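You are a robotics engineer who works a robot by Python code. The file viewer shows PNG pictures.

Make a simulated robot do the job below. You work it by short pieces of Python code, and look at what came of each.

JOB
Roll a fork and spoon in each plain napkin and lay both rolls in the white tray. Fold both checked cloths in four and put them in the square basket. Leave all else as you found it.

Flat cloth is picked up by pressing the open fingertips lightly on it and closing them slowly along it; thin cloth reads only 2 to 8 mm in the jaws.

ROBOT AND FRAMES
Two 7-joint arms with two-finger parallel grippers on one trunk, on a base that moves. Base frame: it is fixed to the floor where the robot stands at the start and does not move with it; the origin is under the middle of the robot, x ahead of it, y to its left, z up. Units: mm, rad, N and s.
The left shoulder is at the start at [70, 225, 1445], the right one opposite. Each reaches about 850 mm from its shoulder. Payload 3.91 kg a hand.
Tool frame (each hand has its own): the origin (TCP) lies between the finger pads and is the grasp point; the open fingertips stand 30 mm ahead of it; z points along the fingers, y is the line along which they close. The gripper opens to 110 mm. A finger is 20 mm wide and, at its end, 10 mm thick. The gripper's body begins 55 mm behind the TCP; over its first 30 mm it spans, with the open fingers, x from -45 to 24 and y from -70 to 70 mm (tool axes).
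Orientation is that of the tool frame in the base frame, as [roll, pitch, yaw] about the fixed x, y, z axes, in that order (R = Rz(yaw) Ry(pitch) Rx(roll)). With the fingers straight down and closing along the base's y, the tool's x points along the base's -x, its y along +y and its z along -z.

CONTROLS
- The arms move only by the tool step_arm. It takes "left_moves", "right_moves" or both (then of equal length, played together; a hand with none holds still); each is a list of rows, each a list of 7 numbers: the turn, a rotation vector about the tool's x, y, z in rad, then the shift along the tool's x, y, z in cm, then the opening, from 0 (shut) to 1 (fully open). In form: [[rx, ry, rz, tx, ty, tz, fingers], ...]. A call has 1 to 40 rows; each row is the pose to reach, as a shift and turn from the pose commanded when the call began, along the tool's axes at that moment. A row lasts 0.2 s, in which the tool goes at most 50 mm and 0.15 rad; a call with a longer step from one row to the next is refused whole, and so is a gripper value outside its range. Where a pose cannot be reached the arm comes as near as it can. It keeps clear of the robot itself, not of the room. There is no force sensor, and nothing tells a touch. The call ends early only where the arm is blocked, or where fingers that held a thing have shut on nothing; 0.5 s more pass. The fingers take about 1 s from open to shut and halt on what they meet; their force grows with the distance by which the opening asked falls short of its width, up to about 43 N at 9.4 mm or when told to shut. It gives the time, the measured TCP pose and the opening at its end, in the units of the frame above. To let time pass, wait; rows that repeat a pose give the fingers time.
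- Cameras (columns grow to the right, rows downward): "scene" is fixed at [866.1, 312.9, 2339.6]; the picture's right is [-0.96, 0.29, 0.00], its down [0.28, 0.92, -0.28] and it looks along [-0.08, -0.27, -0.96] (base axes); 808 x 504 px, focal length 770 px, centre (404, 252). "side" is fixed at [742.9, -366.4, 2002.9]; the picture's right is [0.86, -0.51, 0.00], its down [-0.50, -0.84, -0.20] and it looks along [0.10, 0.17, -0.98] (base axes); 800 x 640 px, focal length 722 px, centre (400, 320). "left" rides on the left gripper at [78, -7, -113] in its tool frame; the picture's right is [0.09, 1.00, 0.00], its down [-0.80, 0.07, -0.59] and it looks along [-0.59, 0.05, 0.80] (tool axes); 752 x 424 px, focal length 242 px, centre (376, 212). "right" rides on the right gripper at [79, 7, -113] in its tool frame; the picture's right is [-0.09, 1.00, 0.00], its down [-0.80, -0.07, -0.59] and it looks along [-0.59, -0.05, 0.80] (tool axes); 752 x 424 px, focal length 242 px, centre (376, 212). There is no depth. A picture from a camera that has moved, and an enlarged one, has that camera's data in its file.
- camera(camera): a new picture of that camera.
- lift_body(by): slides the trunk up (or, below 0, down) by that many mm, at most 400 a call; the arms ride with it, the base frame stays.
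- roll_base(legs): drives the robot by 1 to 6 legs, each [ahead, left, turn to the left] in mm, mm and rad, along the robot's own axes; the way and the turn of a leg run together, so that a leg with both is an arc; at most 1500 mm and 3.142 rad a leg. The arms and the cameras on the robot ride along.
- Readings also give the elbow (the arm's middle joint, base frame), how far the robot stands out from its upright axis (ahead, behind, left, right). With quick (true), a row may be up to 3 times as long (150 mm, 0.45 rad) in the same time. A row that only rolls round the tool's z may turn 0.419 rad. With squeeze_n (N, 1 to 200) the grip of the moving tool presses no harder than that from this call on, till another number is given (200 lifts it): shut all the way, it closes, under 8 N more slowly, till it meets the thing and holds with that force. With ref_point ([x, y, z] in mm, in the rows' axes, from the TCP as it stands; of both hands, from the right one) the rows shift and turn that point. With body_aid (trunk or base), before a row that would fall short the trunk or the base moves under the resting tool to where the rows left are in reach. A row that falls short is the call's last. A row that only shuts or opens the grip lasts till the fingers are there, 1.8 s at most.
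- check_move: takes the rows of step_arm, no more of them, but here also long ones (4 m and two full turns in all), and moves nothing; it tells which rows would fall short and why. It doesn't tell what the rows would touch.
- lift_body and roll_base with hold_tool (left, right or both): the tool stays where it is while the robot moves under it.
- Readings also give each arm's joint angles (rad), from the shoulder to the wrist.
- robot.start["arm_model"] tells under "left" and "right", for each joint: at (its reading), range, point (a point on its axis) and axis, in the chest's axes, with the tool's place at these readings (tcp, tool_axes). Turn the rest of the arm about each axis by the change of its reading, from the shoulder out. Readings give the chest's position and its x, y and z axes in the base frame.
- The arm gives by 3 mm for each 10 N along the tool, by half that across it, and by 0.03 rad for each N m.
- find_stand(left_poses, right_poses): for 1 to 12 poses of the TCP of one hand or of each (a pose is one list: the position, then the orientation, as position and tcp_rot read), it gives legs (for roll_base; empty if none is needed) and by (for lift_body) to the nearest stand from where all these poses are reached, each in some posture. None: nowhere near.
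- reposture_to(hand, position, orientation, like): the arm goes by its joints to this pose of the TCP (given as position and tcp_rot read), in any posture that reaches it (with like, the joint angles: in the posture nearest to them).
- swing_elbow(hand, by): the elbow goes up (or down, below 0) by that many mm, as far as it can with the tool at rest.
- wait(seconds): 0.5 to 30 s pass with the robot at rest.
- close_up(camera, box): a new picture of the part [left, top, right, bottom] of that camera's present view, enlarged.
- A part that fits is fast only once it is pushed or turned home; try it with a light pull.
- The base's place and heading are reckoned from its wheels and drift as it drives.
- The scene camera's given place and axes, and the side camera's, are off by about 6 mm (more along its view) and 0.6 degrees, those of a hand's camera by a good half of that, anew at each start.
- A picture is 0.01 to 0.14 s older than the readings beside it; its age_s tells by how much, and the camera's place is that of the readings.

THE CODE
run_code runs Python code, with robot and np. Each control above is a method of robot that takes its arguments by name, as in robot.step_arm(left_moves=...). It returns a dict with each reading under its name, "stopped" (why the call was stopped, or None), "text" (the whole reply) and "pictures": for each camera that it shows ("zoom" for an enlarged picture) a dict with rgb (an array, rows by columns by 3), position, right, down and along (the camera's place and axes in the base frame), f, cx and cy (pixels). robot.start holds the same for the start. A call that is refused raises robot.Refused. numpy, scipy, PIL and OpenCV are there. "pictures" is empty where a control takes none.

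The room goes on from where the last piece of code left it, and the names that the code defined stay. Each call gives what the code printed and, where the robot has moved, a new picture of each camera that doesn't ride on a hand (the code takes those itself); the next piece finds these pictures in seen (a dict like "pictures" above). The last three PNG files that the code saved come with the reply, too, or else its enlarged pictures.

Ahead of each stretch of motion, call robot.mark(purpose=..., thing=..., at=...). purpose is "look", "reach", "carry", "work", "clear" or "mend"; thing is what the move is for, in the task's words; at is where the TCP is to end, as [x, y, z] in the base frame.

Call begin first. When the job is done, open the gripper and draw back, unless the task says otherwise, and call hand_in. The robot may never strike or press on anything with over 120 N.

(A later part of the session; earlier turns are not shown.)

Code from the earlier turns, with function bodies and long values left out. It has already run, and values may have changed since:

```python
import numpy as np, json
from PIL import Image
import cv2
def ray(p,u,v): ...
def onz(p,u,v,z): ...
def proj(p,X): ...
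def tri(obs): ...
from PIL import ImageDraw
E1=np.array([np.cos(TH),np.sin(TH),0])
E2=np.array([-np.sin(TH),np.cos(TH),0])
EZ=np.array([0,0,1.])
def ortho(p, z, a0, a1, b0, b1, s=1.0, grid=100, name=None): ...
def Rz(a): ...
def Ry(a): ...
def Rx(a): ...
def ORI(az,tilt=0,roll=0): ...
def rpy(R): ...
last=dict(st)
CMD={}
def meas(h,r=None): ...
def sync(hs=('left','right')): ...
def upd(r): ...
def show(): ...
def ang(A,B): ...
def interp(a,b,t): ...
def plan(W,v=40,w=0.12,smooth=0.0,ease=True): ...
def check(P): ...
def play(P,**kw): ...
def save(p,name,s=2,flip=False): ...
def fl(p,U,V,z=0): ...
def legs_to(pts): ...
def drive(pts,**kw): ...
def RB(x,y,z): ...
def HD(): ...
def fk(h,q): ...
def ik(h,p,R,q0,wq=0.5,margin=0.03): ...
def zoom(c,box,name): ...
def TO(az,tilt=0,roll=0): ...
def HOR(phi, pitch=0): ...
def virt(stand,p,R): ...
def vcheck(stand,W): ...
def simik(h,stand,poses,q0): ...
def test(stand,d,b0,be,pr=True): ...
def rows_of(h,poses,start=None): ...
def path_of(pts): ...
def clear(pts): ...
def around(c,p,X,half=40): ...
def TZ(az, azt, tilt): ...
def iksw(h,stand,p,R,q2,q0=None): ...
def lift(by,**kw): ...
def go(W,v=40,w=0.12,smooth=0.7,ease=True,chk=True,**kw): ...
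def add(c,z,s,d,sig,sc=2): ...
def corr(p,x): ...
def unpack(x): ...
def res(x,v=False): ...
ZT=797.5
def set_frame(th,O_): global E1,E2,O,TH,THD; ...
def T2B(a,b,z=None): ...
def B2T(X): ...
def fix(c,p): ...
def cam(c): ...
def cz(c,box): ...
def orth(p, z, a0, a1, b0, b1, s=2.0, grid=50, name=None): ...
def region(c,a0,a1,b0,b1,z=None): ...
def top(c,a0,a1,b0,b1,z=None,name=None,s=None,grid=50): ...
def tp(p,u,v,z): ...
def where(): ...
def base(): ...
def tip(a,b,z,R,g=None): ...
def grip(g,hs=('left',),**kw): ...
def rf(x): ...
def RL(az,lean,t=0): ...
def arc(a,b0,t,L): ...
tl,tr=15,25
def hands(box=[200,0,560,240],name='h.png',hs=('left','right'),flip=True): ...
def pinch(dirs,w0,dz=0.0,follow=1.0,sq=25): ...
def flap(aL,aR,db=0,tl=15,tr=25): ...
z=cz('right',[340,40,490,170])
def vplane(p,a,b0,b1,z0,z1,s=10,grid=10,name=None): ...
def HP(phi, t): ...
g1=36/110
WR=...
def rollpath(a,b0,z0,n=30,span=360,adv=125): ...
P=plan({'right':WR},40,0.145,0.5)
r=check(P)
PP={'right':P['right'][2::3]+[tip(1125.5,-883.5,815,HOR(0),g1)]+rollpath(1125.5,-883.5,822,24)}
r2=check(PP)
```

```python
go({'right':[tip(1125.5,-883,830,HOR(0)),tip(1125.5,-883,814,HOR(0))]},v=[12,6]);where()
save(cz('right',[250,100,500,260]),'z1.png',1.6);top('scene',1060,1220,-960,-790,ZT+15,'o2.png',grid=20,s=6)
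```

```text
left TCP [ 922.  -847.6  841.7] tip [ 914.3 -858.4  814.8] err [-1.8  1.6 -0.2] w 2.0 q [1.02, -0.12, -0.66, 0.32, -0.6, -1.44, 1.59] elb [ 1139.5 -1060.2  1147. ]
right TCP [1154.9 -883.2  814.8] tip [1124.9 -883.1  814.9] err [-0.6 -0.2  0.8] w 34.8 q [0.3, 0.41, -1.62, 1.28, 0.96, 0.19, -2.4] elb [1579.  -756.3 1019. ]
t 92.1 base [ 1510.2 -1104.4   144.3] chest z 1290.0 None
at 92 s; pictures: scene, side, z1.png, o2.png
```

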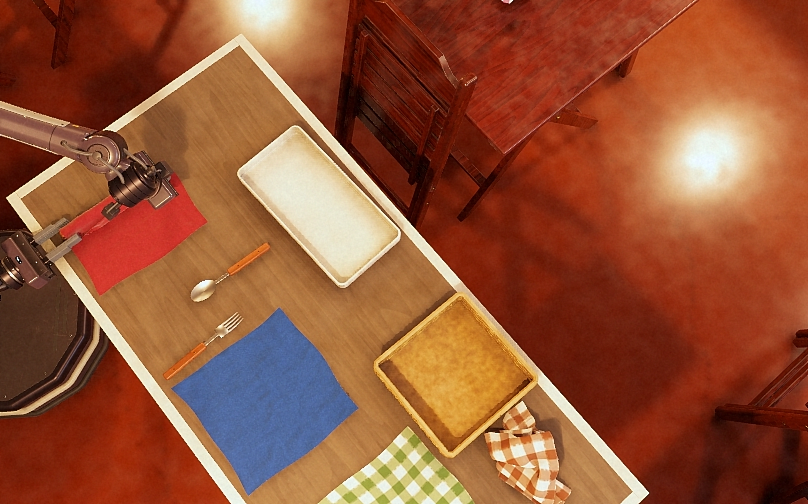

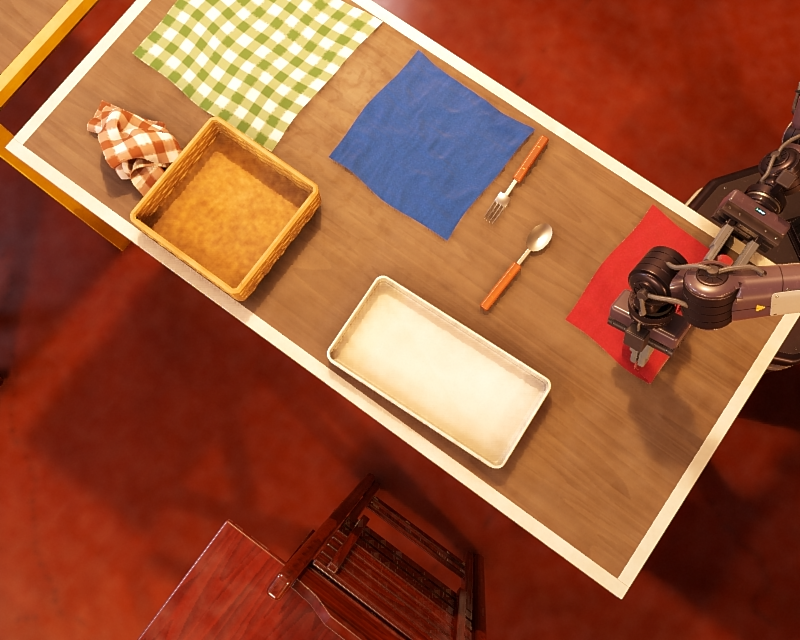

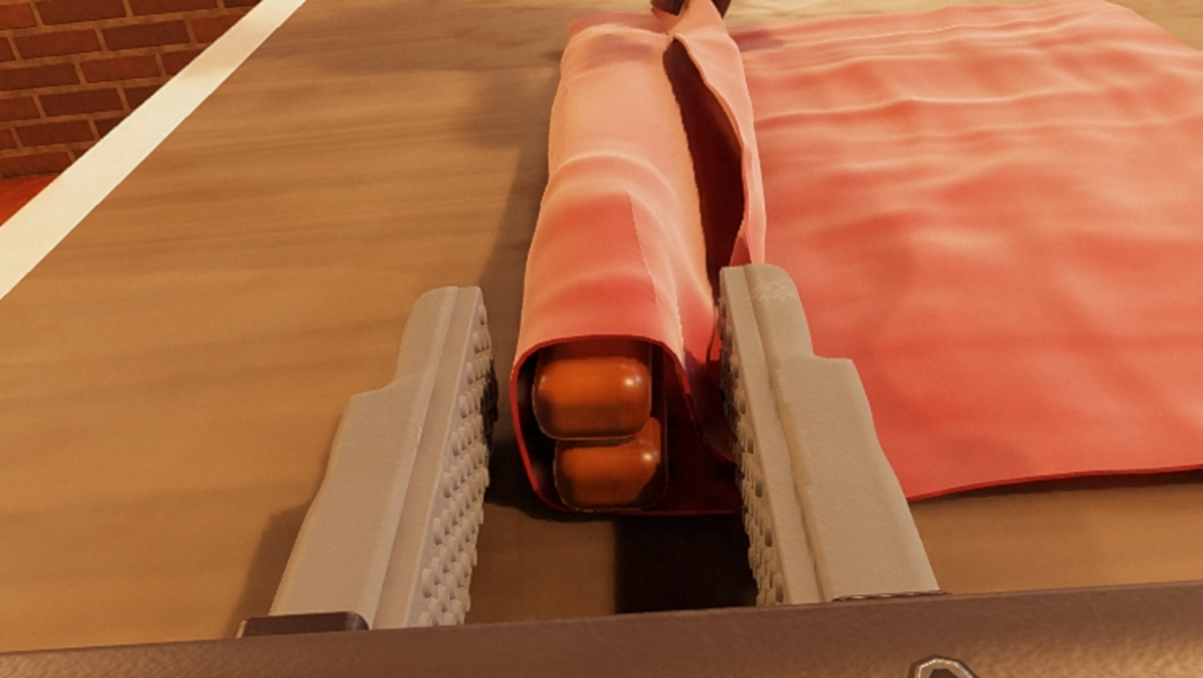

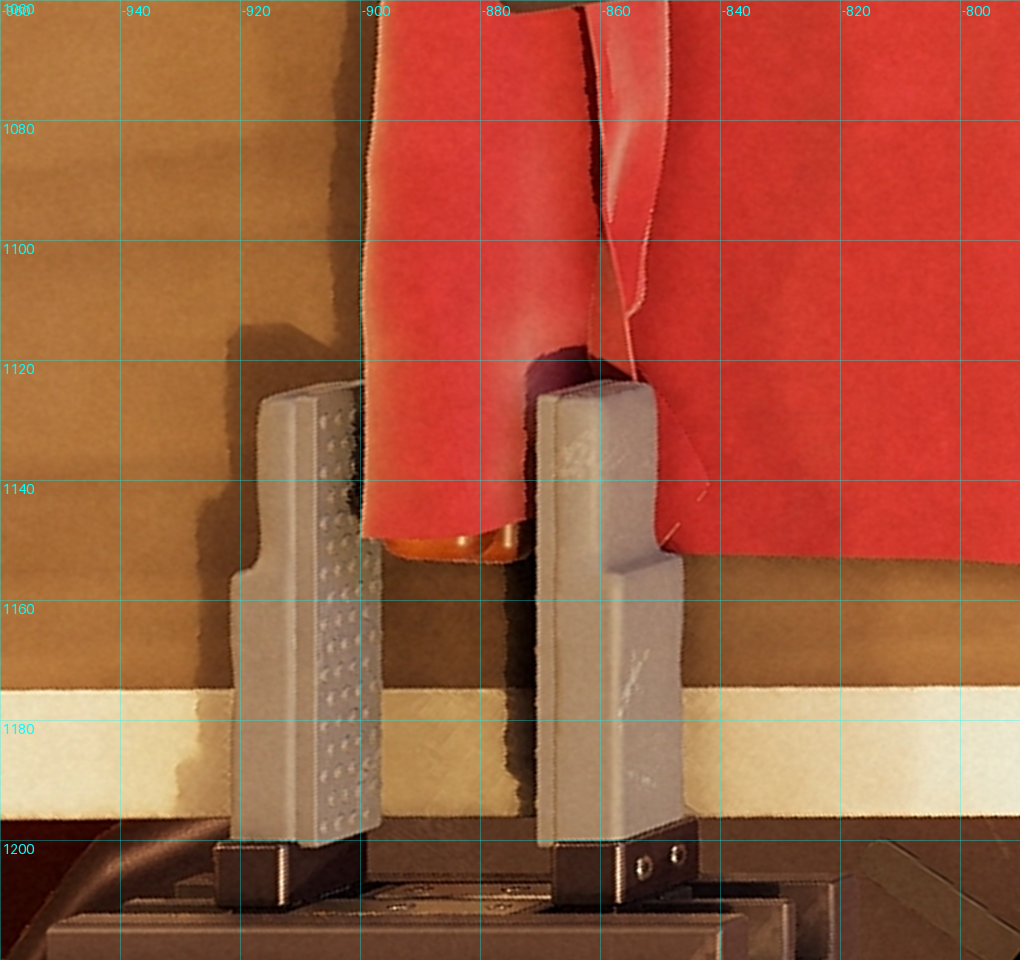

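```python
robot.mark(purpose='work',thing='red napkin roll',at=CMD['right'][0].tolist())
p,R=CMD['right']
play({'right':[(p,R,w/110) for w in(30,25,20,12,0,0,0)]},squeeze_n=35);print(last['right_gripper_width'])
robot.mark(purpose='clear',thing='red napkin',at=tip(1010,-785,895,TO(180,15))[0].tolist())
grip(14/110,hs=('left',))
go({'left':[tip(916,-840,822,RL(180,18,tl+3)),tip(925,-820,850,RL(180,10,tl+3)),tip(1010,-785,895,TO(180,15),0.55)]},v=[10,20,35]);where()
save(cz('right',[250,100,500,260]),'z1.png',1.6);save(cz('left',[250,0,650,225]),'z2.png',1.6,True);top('scene',870,1210,-1030,-690,ZT+15,'o2.png')
```

```text
17.8
left TCP [1016.9 -785.6  923.7] tip [1009.  -785.6  894.7] err [-0.9 -0.6 -0.3] w 61.0 q [0.67, -0.13, -0.37, 1.11, -0.96, -1.68, 1.97] elb [ 1188.1 -1098.4  1069. ]
right TCP [1155.  -883.4  814.6] tip [1125.  -883.3  814.5] err [-0.5 -0.4  0.6] w 17.8 q [0.3, 0.41, -1.62, 1.29, 0.96, 0.18, -2.41] elb [1579.  -756.3 1020. ]
t 98.5 base [ 1510.2 -1104.4   144.3] chest z 1290.1 None
at 99 s; pictures: scene, side, z1.png, z2.png, o2.png
```

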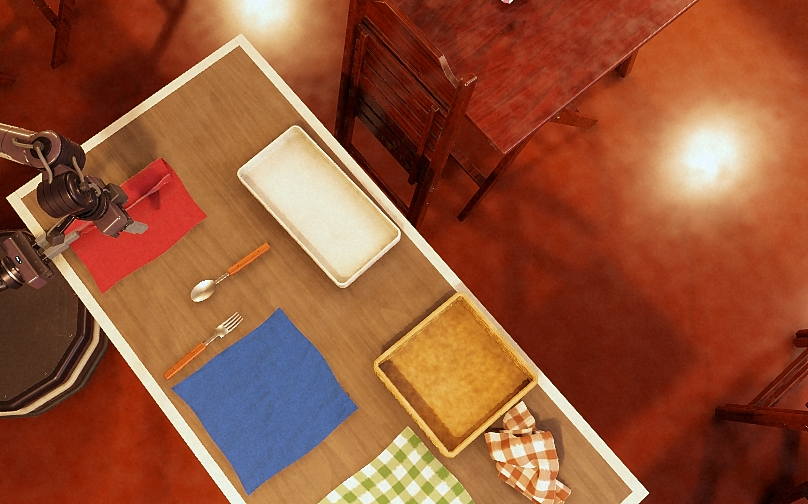

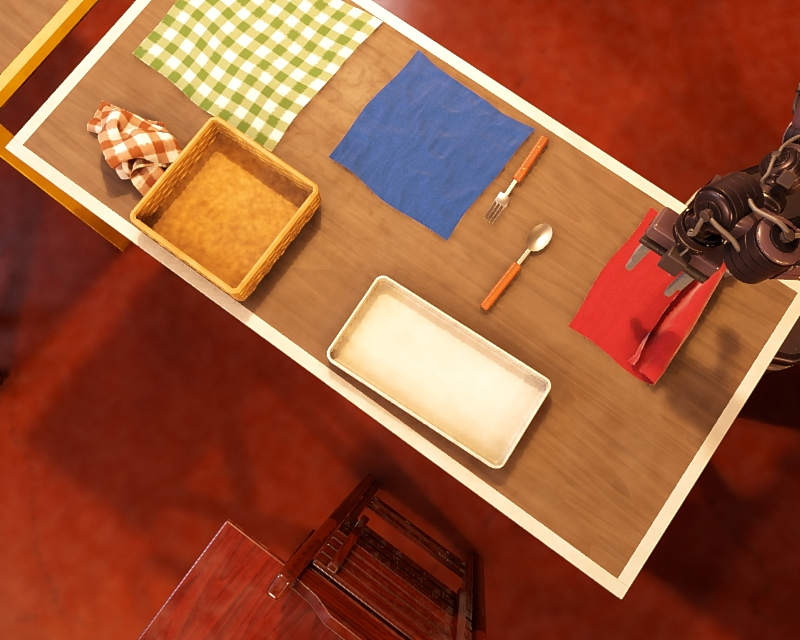

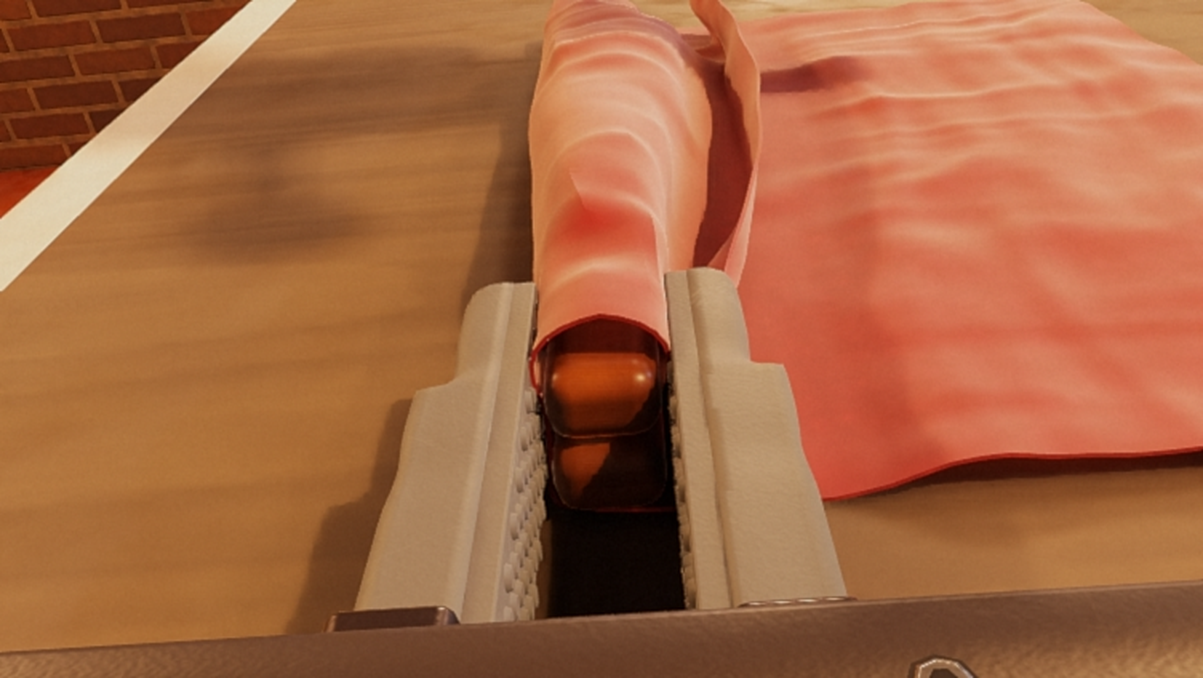

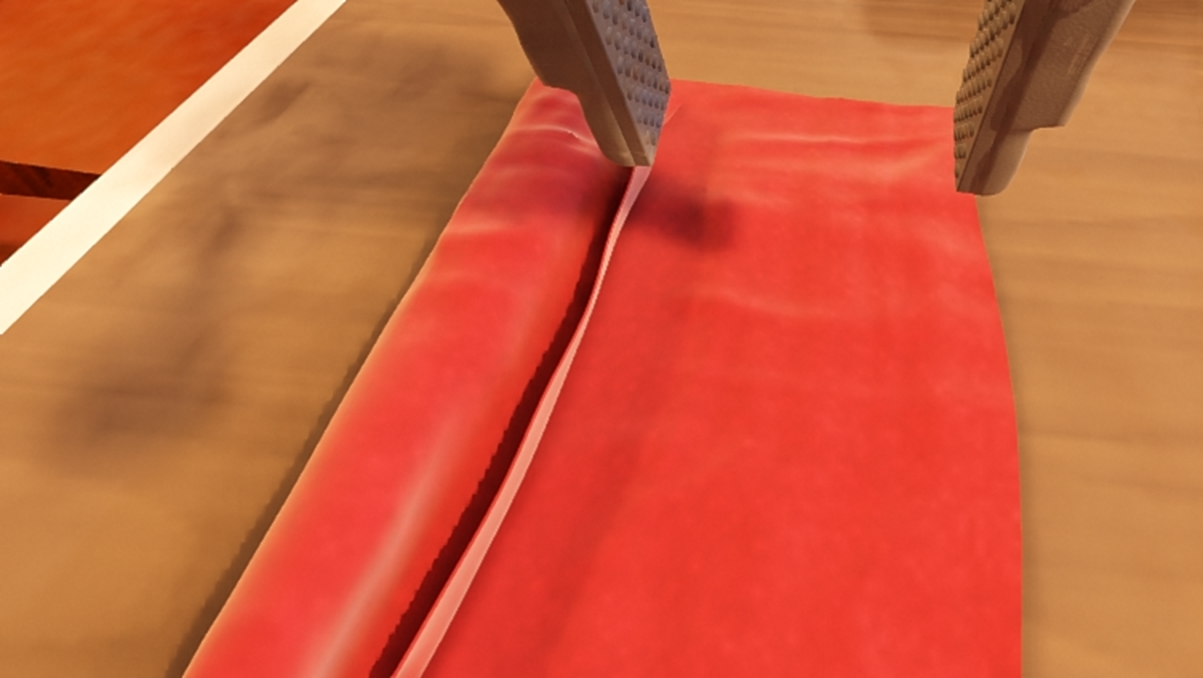

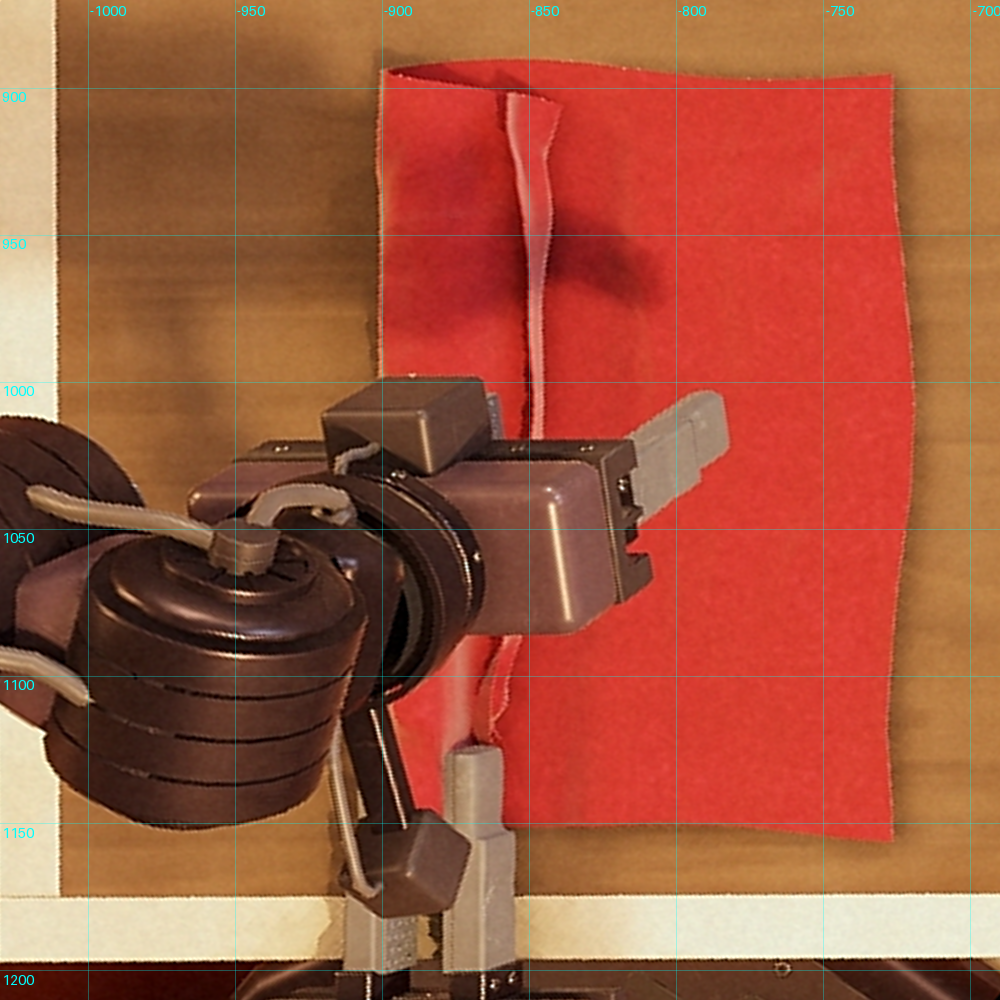

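```python
def rollposes(a_tip,b0,ph0,ph1,adv=110,step=7.5,zb=803.5):
    phs=np.arange(0,720.1,0.5);hh=22.5*np.abs(np.sin(np.radians(phs)))+11*np.abs(np.cos(np.radians(phs)))
    s=np.r_[0,np.cumsum(hh)[:-1]];s=s/s[720]*adv;out=[]
    n=int(round((ph1-ph0)/step))
    for ph in np.linspace(ph0,ph1,n+1)[1:]:
        sn=abs(np.sin(np.radians(ph)));R=HP(ph,90-2.4*sn**2)
        z=zb+np.interp(ph,phs,hh)+1.5*min(ph,360)/180
        c=T2B(a_tip+15,b0+np.interp(ph,phs,s),z)
        out.append((c-15*R[:,2],R,0.0))
    return out
P={'right':rollposes(1125.5,-883,0,180)};r=check({'right':rollposes(1125.5,-883,0,360,step=10)})
robot.mark(purpose='work',thing='red napkin roll',at=rollposes(1125.5,-883,0,360)[-1][0].tolist())
if 'every row' in r['text']:
    play(P);where()
    save(cz('left',[250,0,650,225]),'z2.png',1.6,True);top('scene',870,1210,-1030,-690,ZT+15,'o2.png');top('side',870,1210,-1030,-690,ZT+15,'o3.png')
```

```text
36 rows: every row is in reach
left TCP [1017.  -785.5  923.7] tip [1009.2 -785.5  894.7] err [-0.7 -0.5 -0.3] w 61.0 q [0.67, -0.13, -0.37, 1.12, -0.96, -1.68, 1.97] elb [ 1188.5 -1097.5  1069. ]
right TCP [1154.7 -828.1  816.8] tip [1124.7 -828.   816.8] err [-0.8 -0.1  0.8] w 18.0 q [-0.08, 0.38, -0.82, 1.39, 0.27, 0.46, 0.31] elb [1650.9 -813.7 1006. ]
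t 103.7 base [ 1510.2 -1104.4   144.3] chest z 1289.9 None
at 104 s; pictures: scene, side, z2.png, o2.png, o3.png
```

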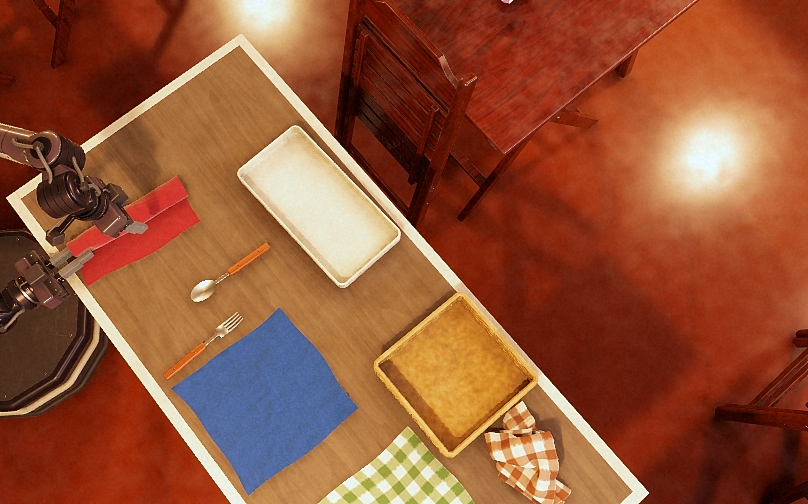

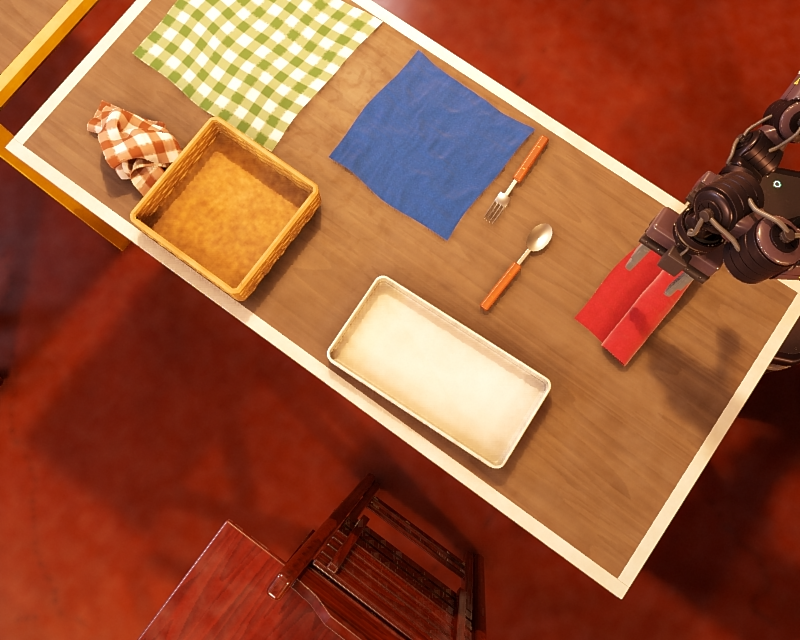

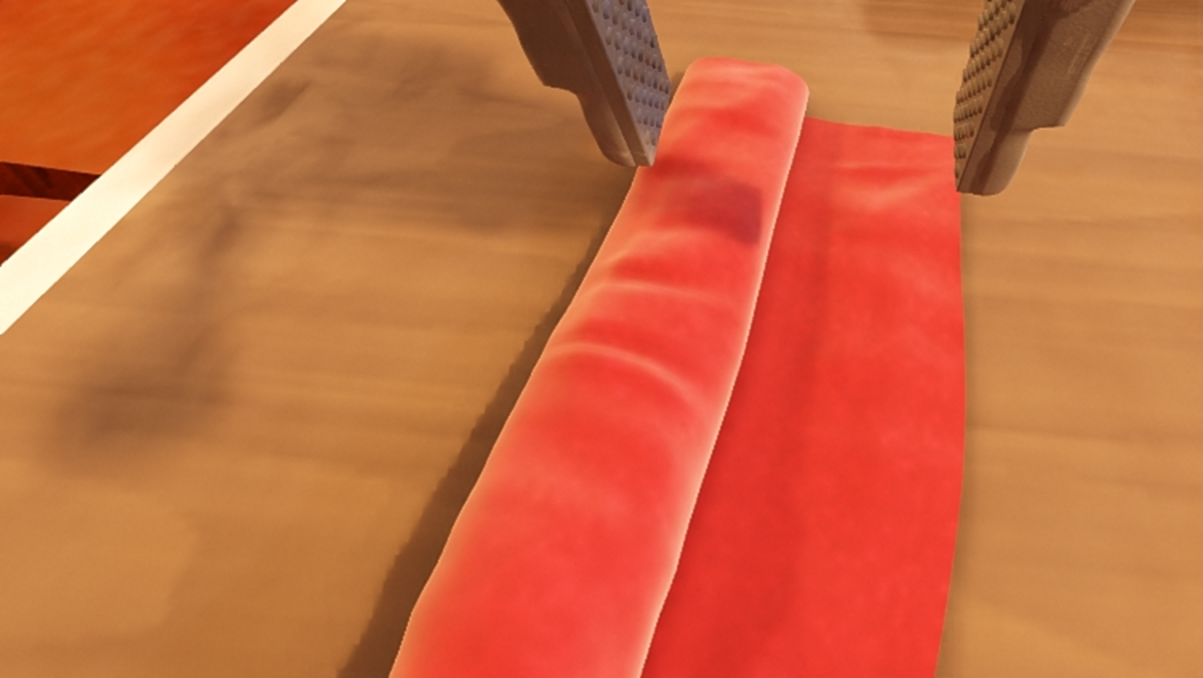

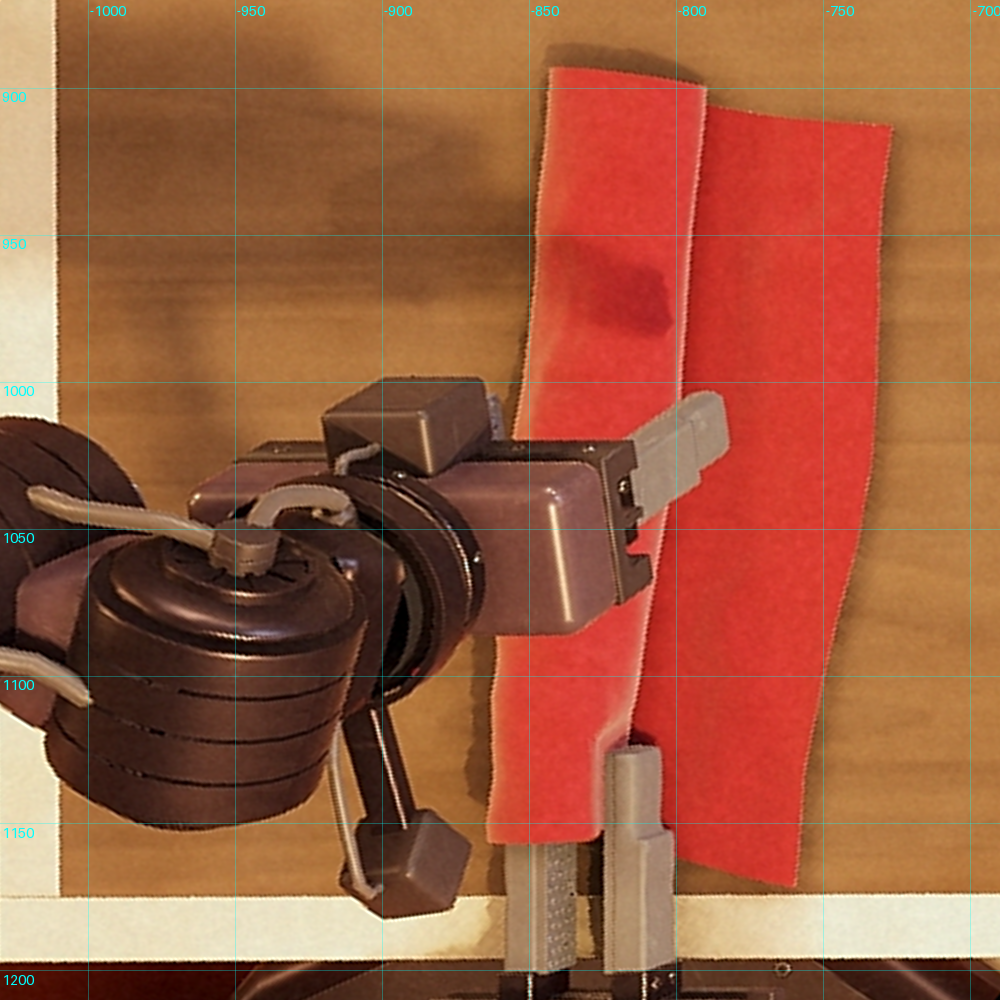

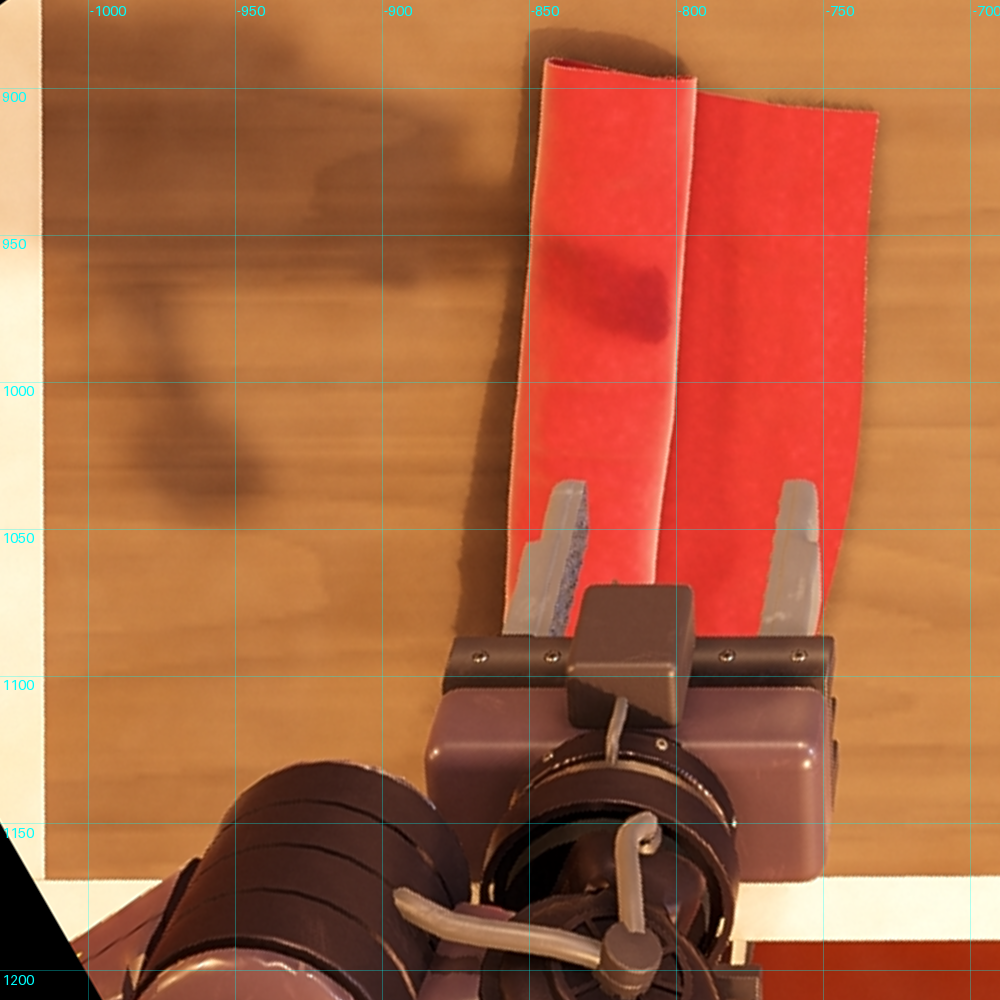

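```python
where()
P={'right':rollposes(1125.5,-883,180,360)};r=check(P)
if 'every row' in r['text']:
    robot.mark(purpose='work',thing='red napkin roll',at=P['right'][-1][0].tolist())
    play(P);where()
    save(cz('right',[250,100,500,260]),'z1.png',1.6);top('scene',870,1210,-960,-620,ZT+15,'o2.png');top('side',870,1210,-960,-620,ZT+15,'o3.png')
```

```text
left TCP [1017.  -785.5  923.7] tip [1009.2 -785.5  894.7] err [-0.7 -0.5 -0.3] w 61.0 q [0.67, -0.13, -0.37, 1.12, -0.96, -1.68, 1.97] elb [ 1188.5 -1097.5  1069. ]
right TCP [1154.7 -828.1  816.8] tip [1124.7 -828.   816.8] err [-0.8 -0.1  0.8] w 18.0 q [-0.08, 0.38, -0.82, 1.39, 0.27, 0.46, 0.31] elb [1650.9 -813.7 1006. ]
t 103.7 base [ 1510.2 -1104.4   144.3] chest z 1289.9 None
24 rows: every row is in reach
left TCP [1016.9 -785.9  923.7] tip [1009.  -785.9  894.7] err [-0.9 -0.9 -0.3] w 61.0 q [0.67, -0.13, -0.37, 1.12, -0.96, -1.69, 1.97] elb [ 1188.5 -1097.5  1068. ]
right TCP [1154.6 -773.7  818.4] tip [1124.6 -773.7  818.4] err [-0.9 -0.7  0.9] w 17.8 q [-0.19, -0.02, 0.02, 1.3, -0.7, 0.37, 2.83] elb [1613.9 -913.3  992. ]
t 108.9 base [ 1510.2 -1104.4   144.3] chest z 1289.7 None
at 109 s; pictures: scene, side, z1.png, o2.png, o3.png
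```

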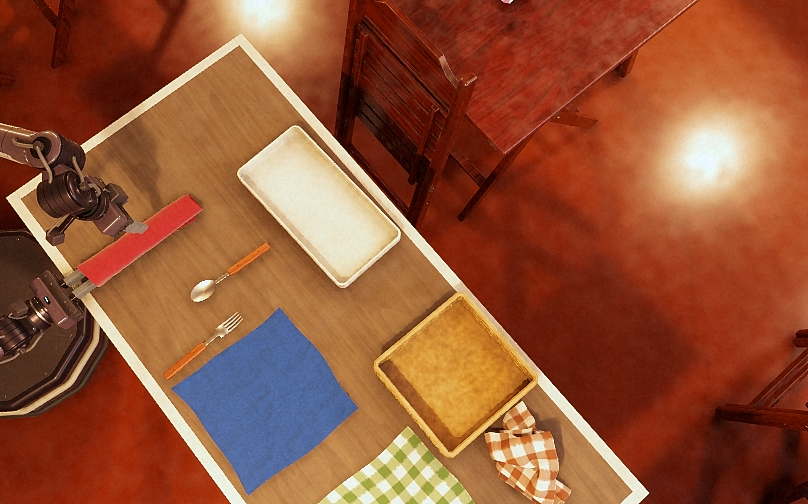

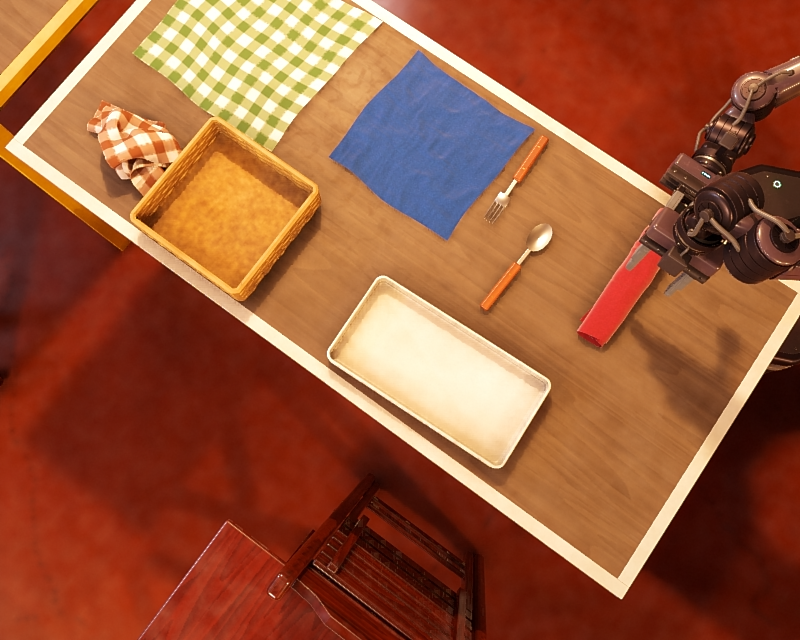

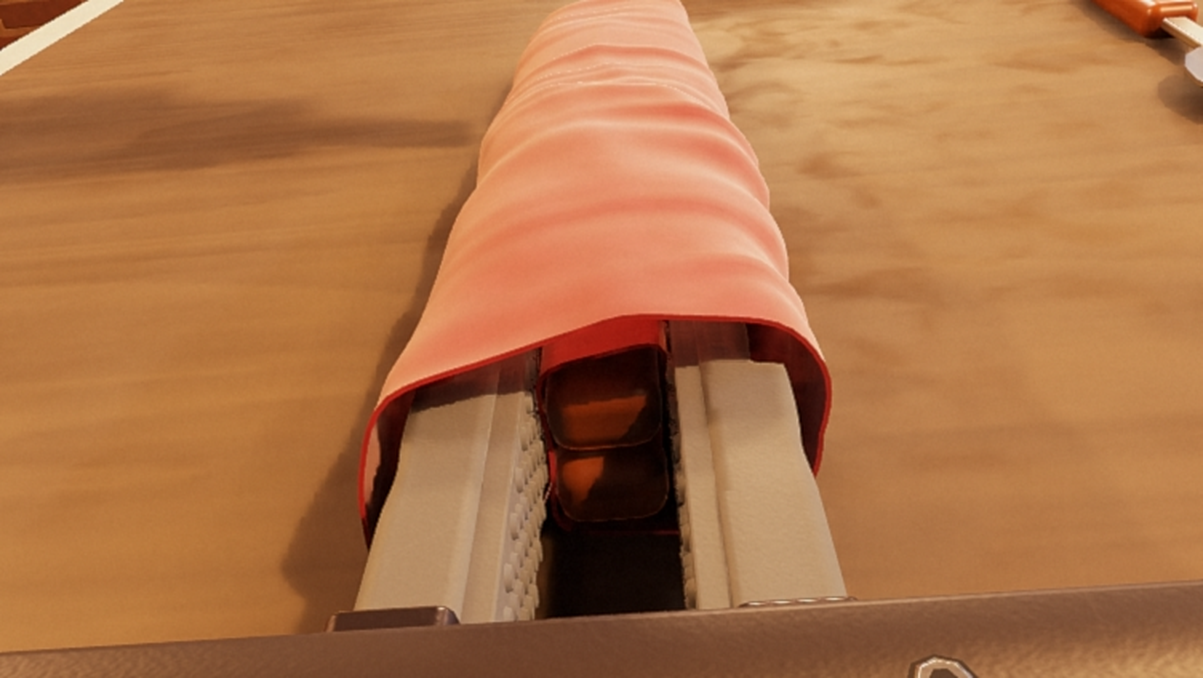

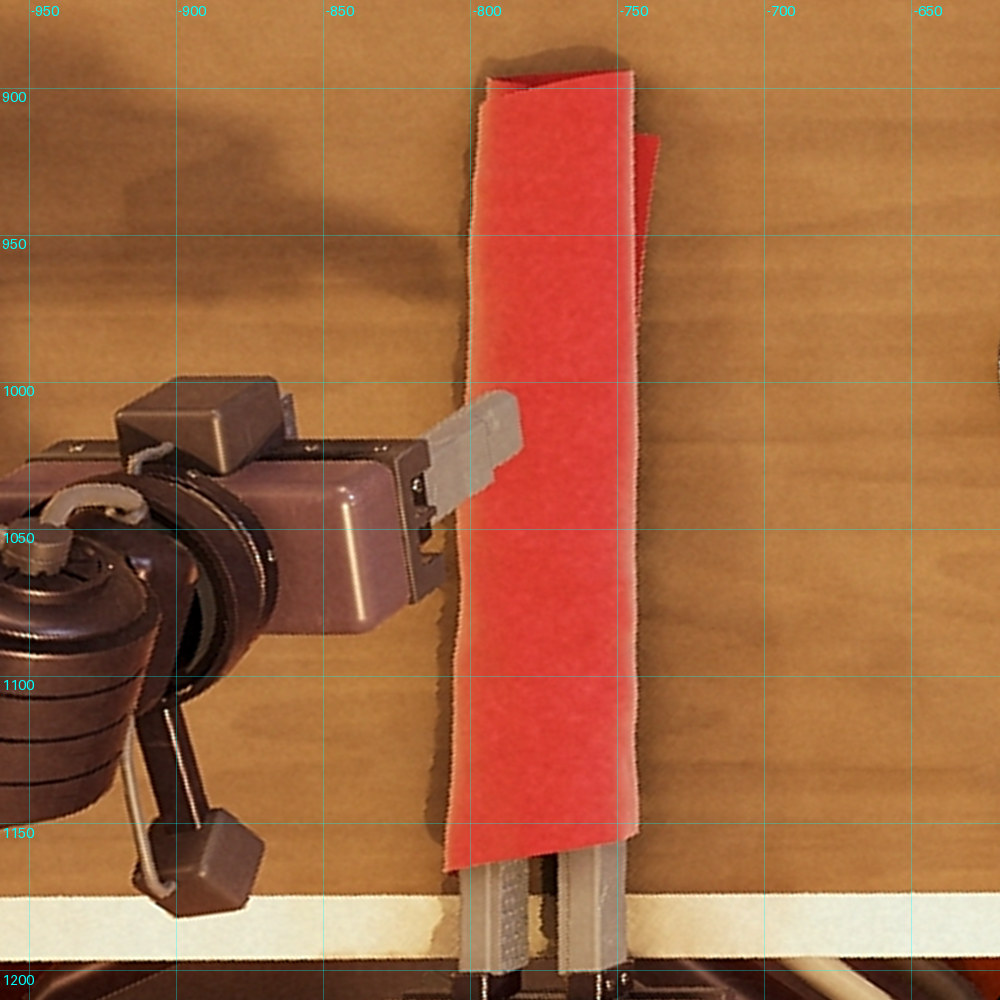

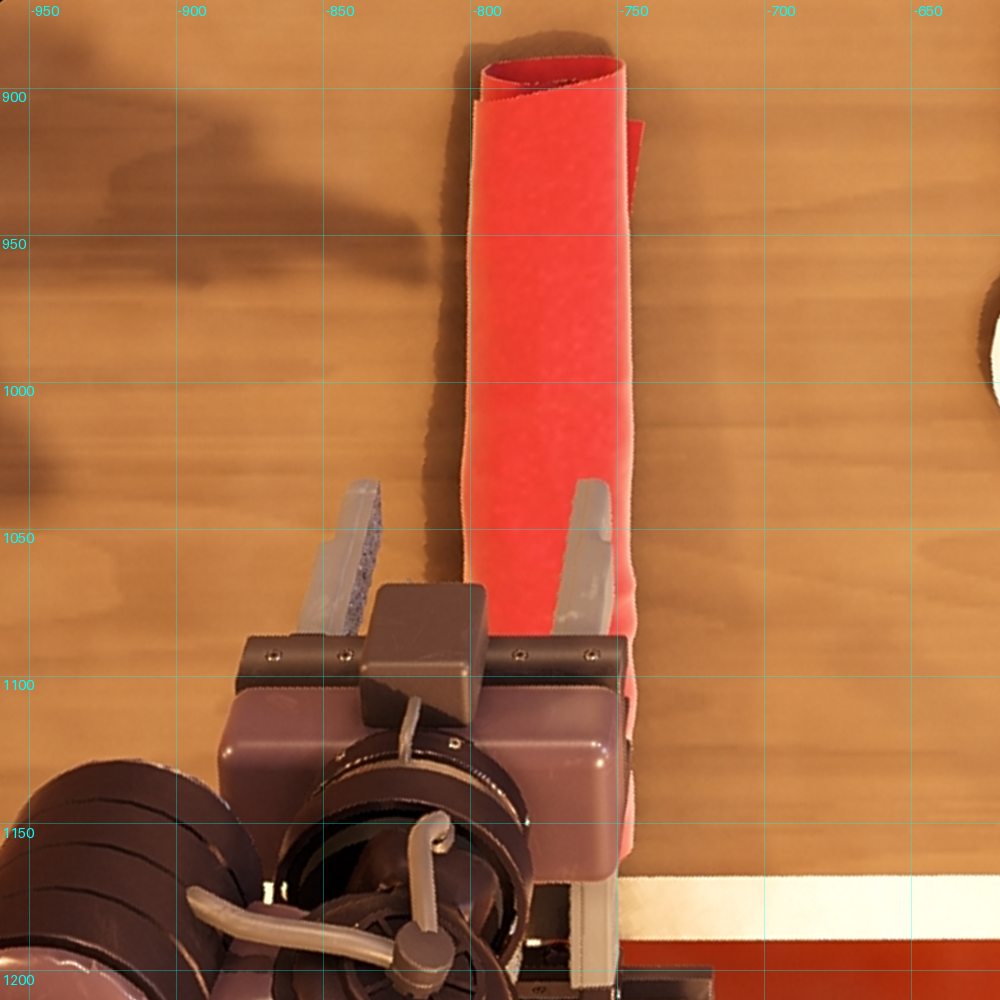

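```python
Rq=TO(180,10)
robot.mark(purpose='reach',thing='red roll',at=tip(1068,-774,805,Rq)[0].tolist())
go({'left':[tip(1066,-774,850,Rq,0.66),tip(1068,-774,805,Rq,0.66)]},v=[25,15])
p,R=CMD['left']
play({'left':[(p,R,w/110) for w in(64,54,44,34,24,12,0,0,0)]},squeeze_n=18);where()
save(cz('right',[250,60,500,260]),'z1.png',1.6);save(cz('left',[200,0,560,240]),'z2.png',1.6,True);top('scene',870,1210,-960,-620,ZT+15,'o2.png')
```

```text
left TCP [1071.9 -774.3  834.9] tip [1066.7 -774.2  805.4] err [-1.3 -0.3  0.4] w 19.0 q [0.64, -0.11, -0.59, 0.96, -0.84, -1.44, 2.02] elb [ 1192.9 -1104.9  1061.9]
right TCP [1154.8 -773.7  818.3] tip [1124.8 -773.8  818.3] err [-0.7 -0.7  0.8] w 17.8 q [-0.19, -0.01, 0.01, 1.29, -0.7, 0.37, 2.83] elb [1613.4 -911.9  992. ]
t 119.8 base [ 1510.2 -1104.4   144.3] chest z 1290.5 None
at 120 s; pictures: scene, side, z1.png, z2.png, o2.png
```

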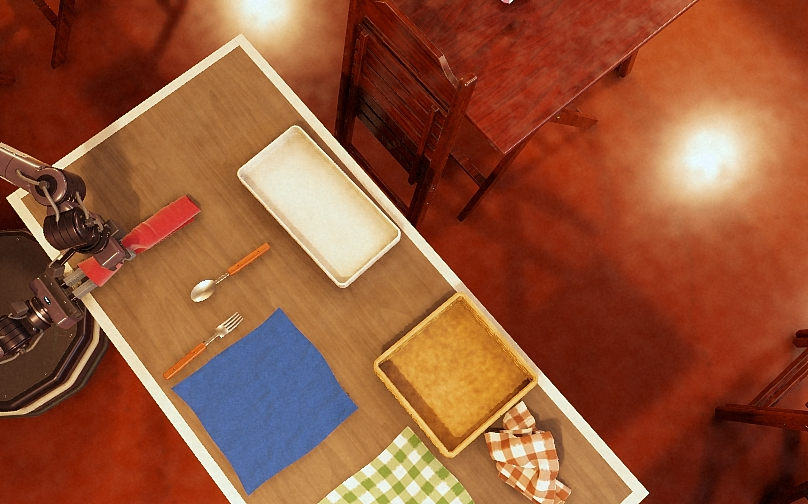

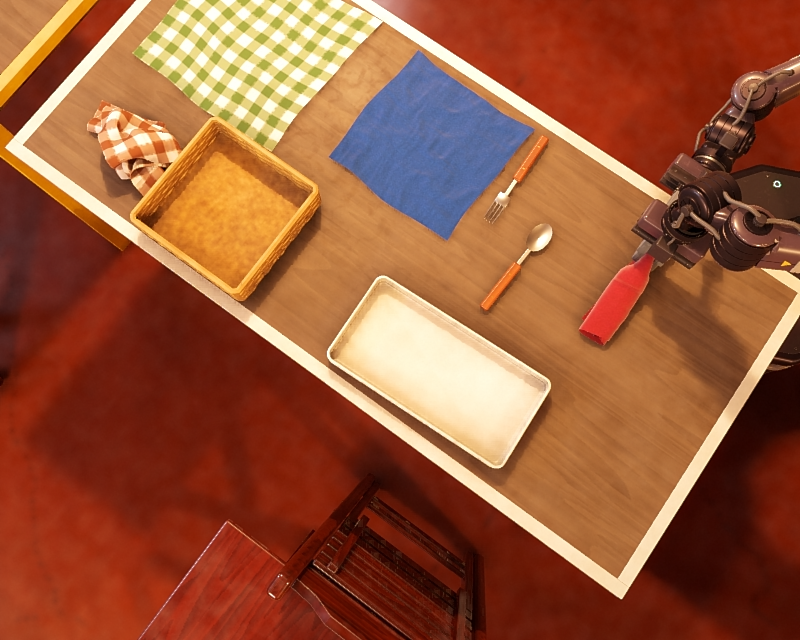

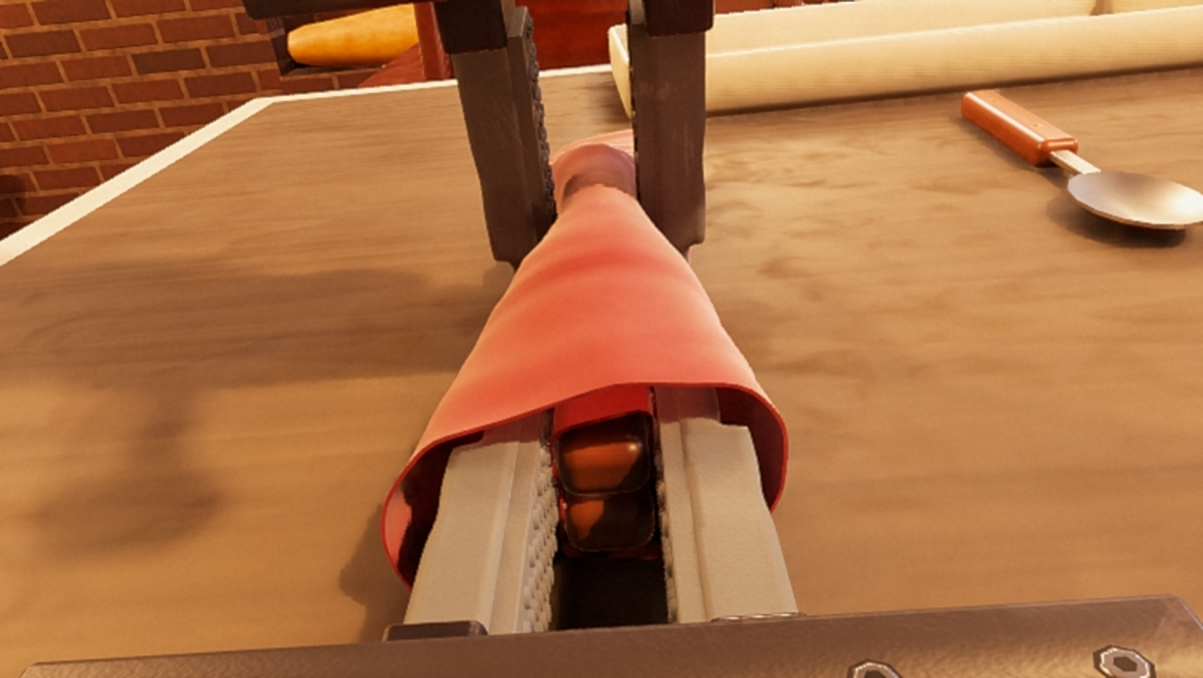

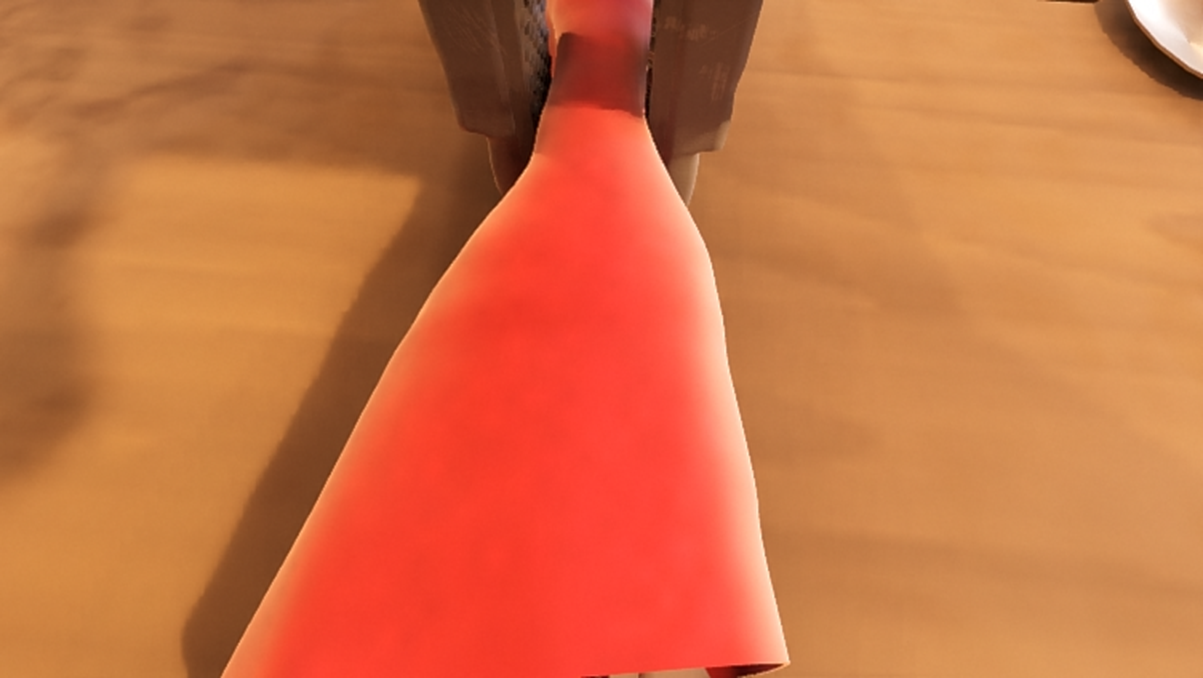

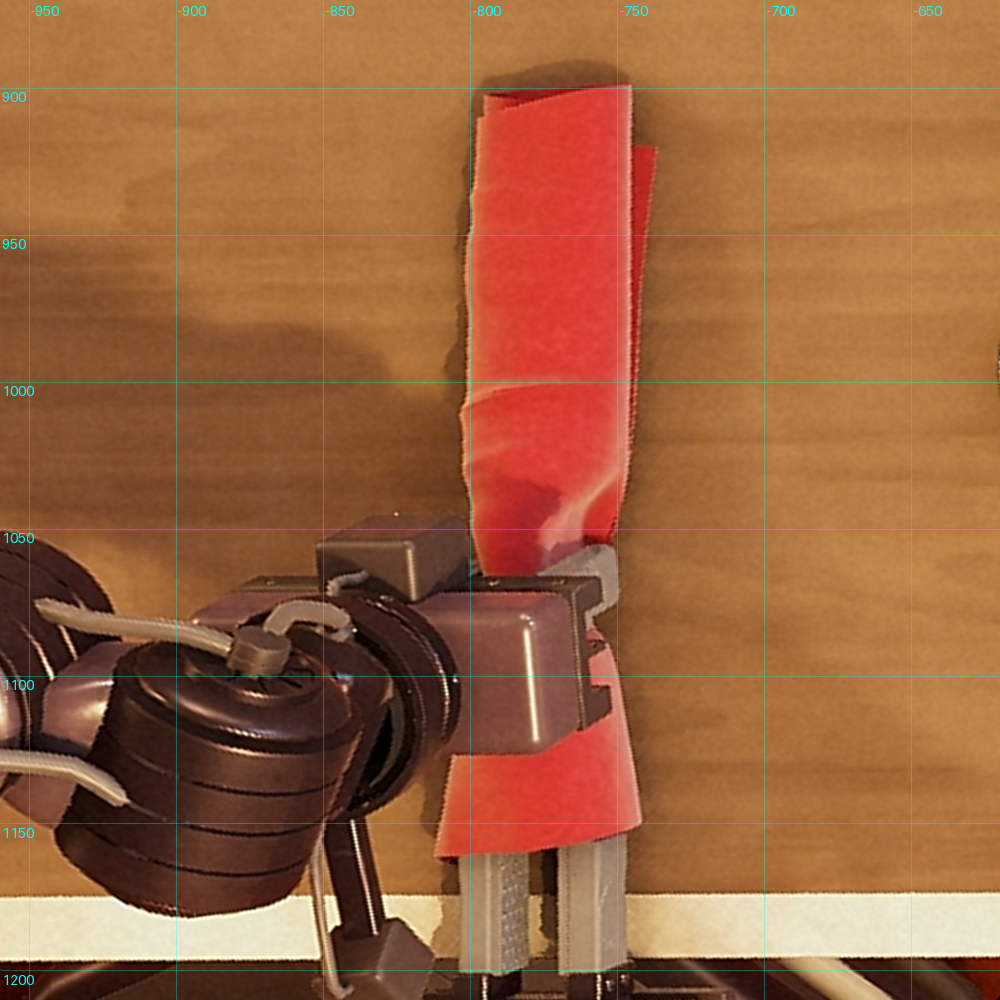

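```python
robot.mark(purpose='clear',thing='red roll',at=tip(1190,-773,818,HOR(0))[0].tolist())
grip(23/110,hs=('right',))
go({'right':[tip(1165,-773,817.5,HOR(0)),tip(1195,-773,822,HOR(0))]},v=[8,16]);where()
save(cz('right',[250,60,500,260]),'z1.png',1.6);top('side',570,860,-820,-380,ZT+35,'o2.png');top('scene',570,860,-820,-380,ZT+35,'o3.png')
```

```text
left TCP [1071.6 -774.5  834.8] tip [1066.3 -774.4  805.3] err [-1.6 -0.5  0.3] w 19.0 q [0.64, -0.11, -0.59, 0.96, -0.84, -1.44, 2.02] elb [ 1192.9 -1104.9  1061. ]
right TCP [1224.3 -773.6  822.6] tip [1194.3 -773.6  822.7] err [-0.7 -0.6  0.6] w 22.8 q [-0.36, -0.0, 0.14, 1.44, -0.84, 0.38, 2.81] elb [1656.1 -936.5 1002. ]
t 122.7 base [ 1510.2 -1104.4   144.3] chest z 1289.6 None
at 123 s; pictures: scene, side, z1.png, o2.png, o3.png
```

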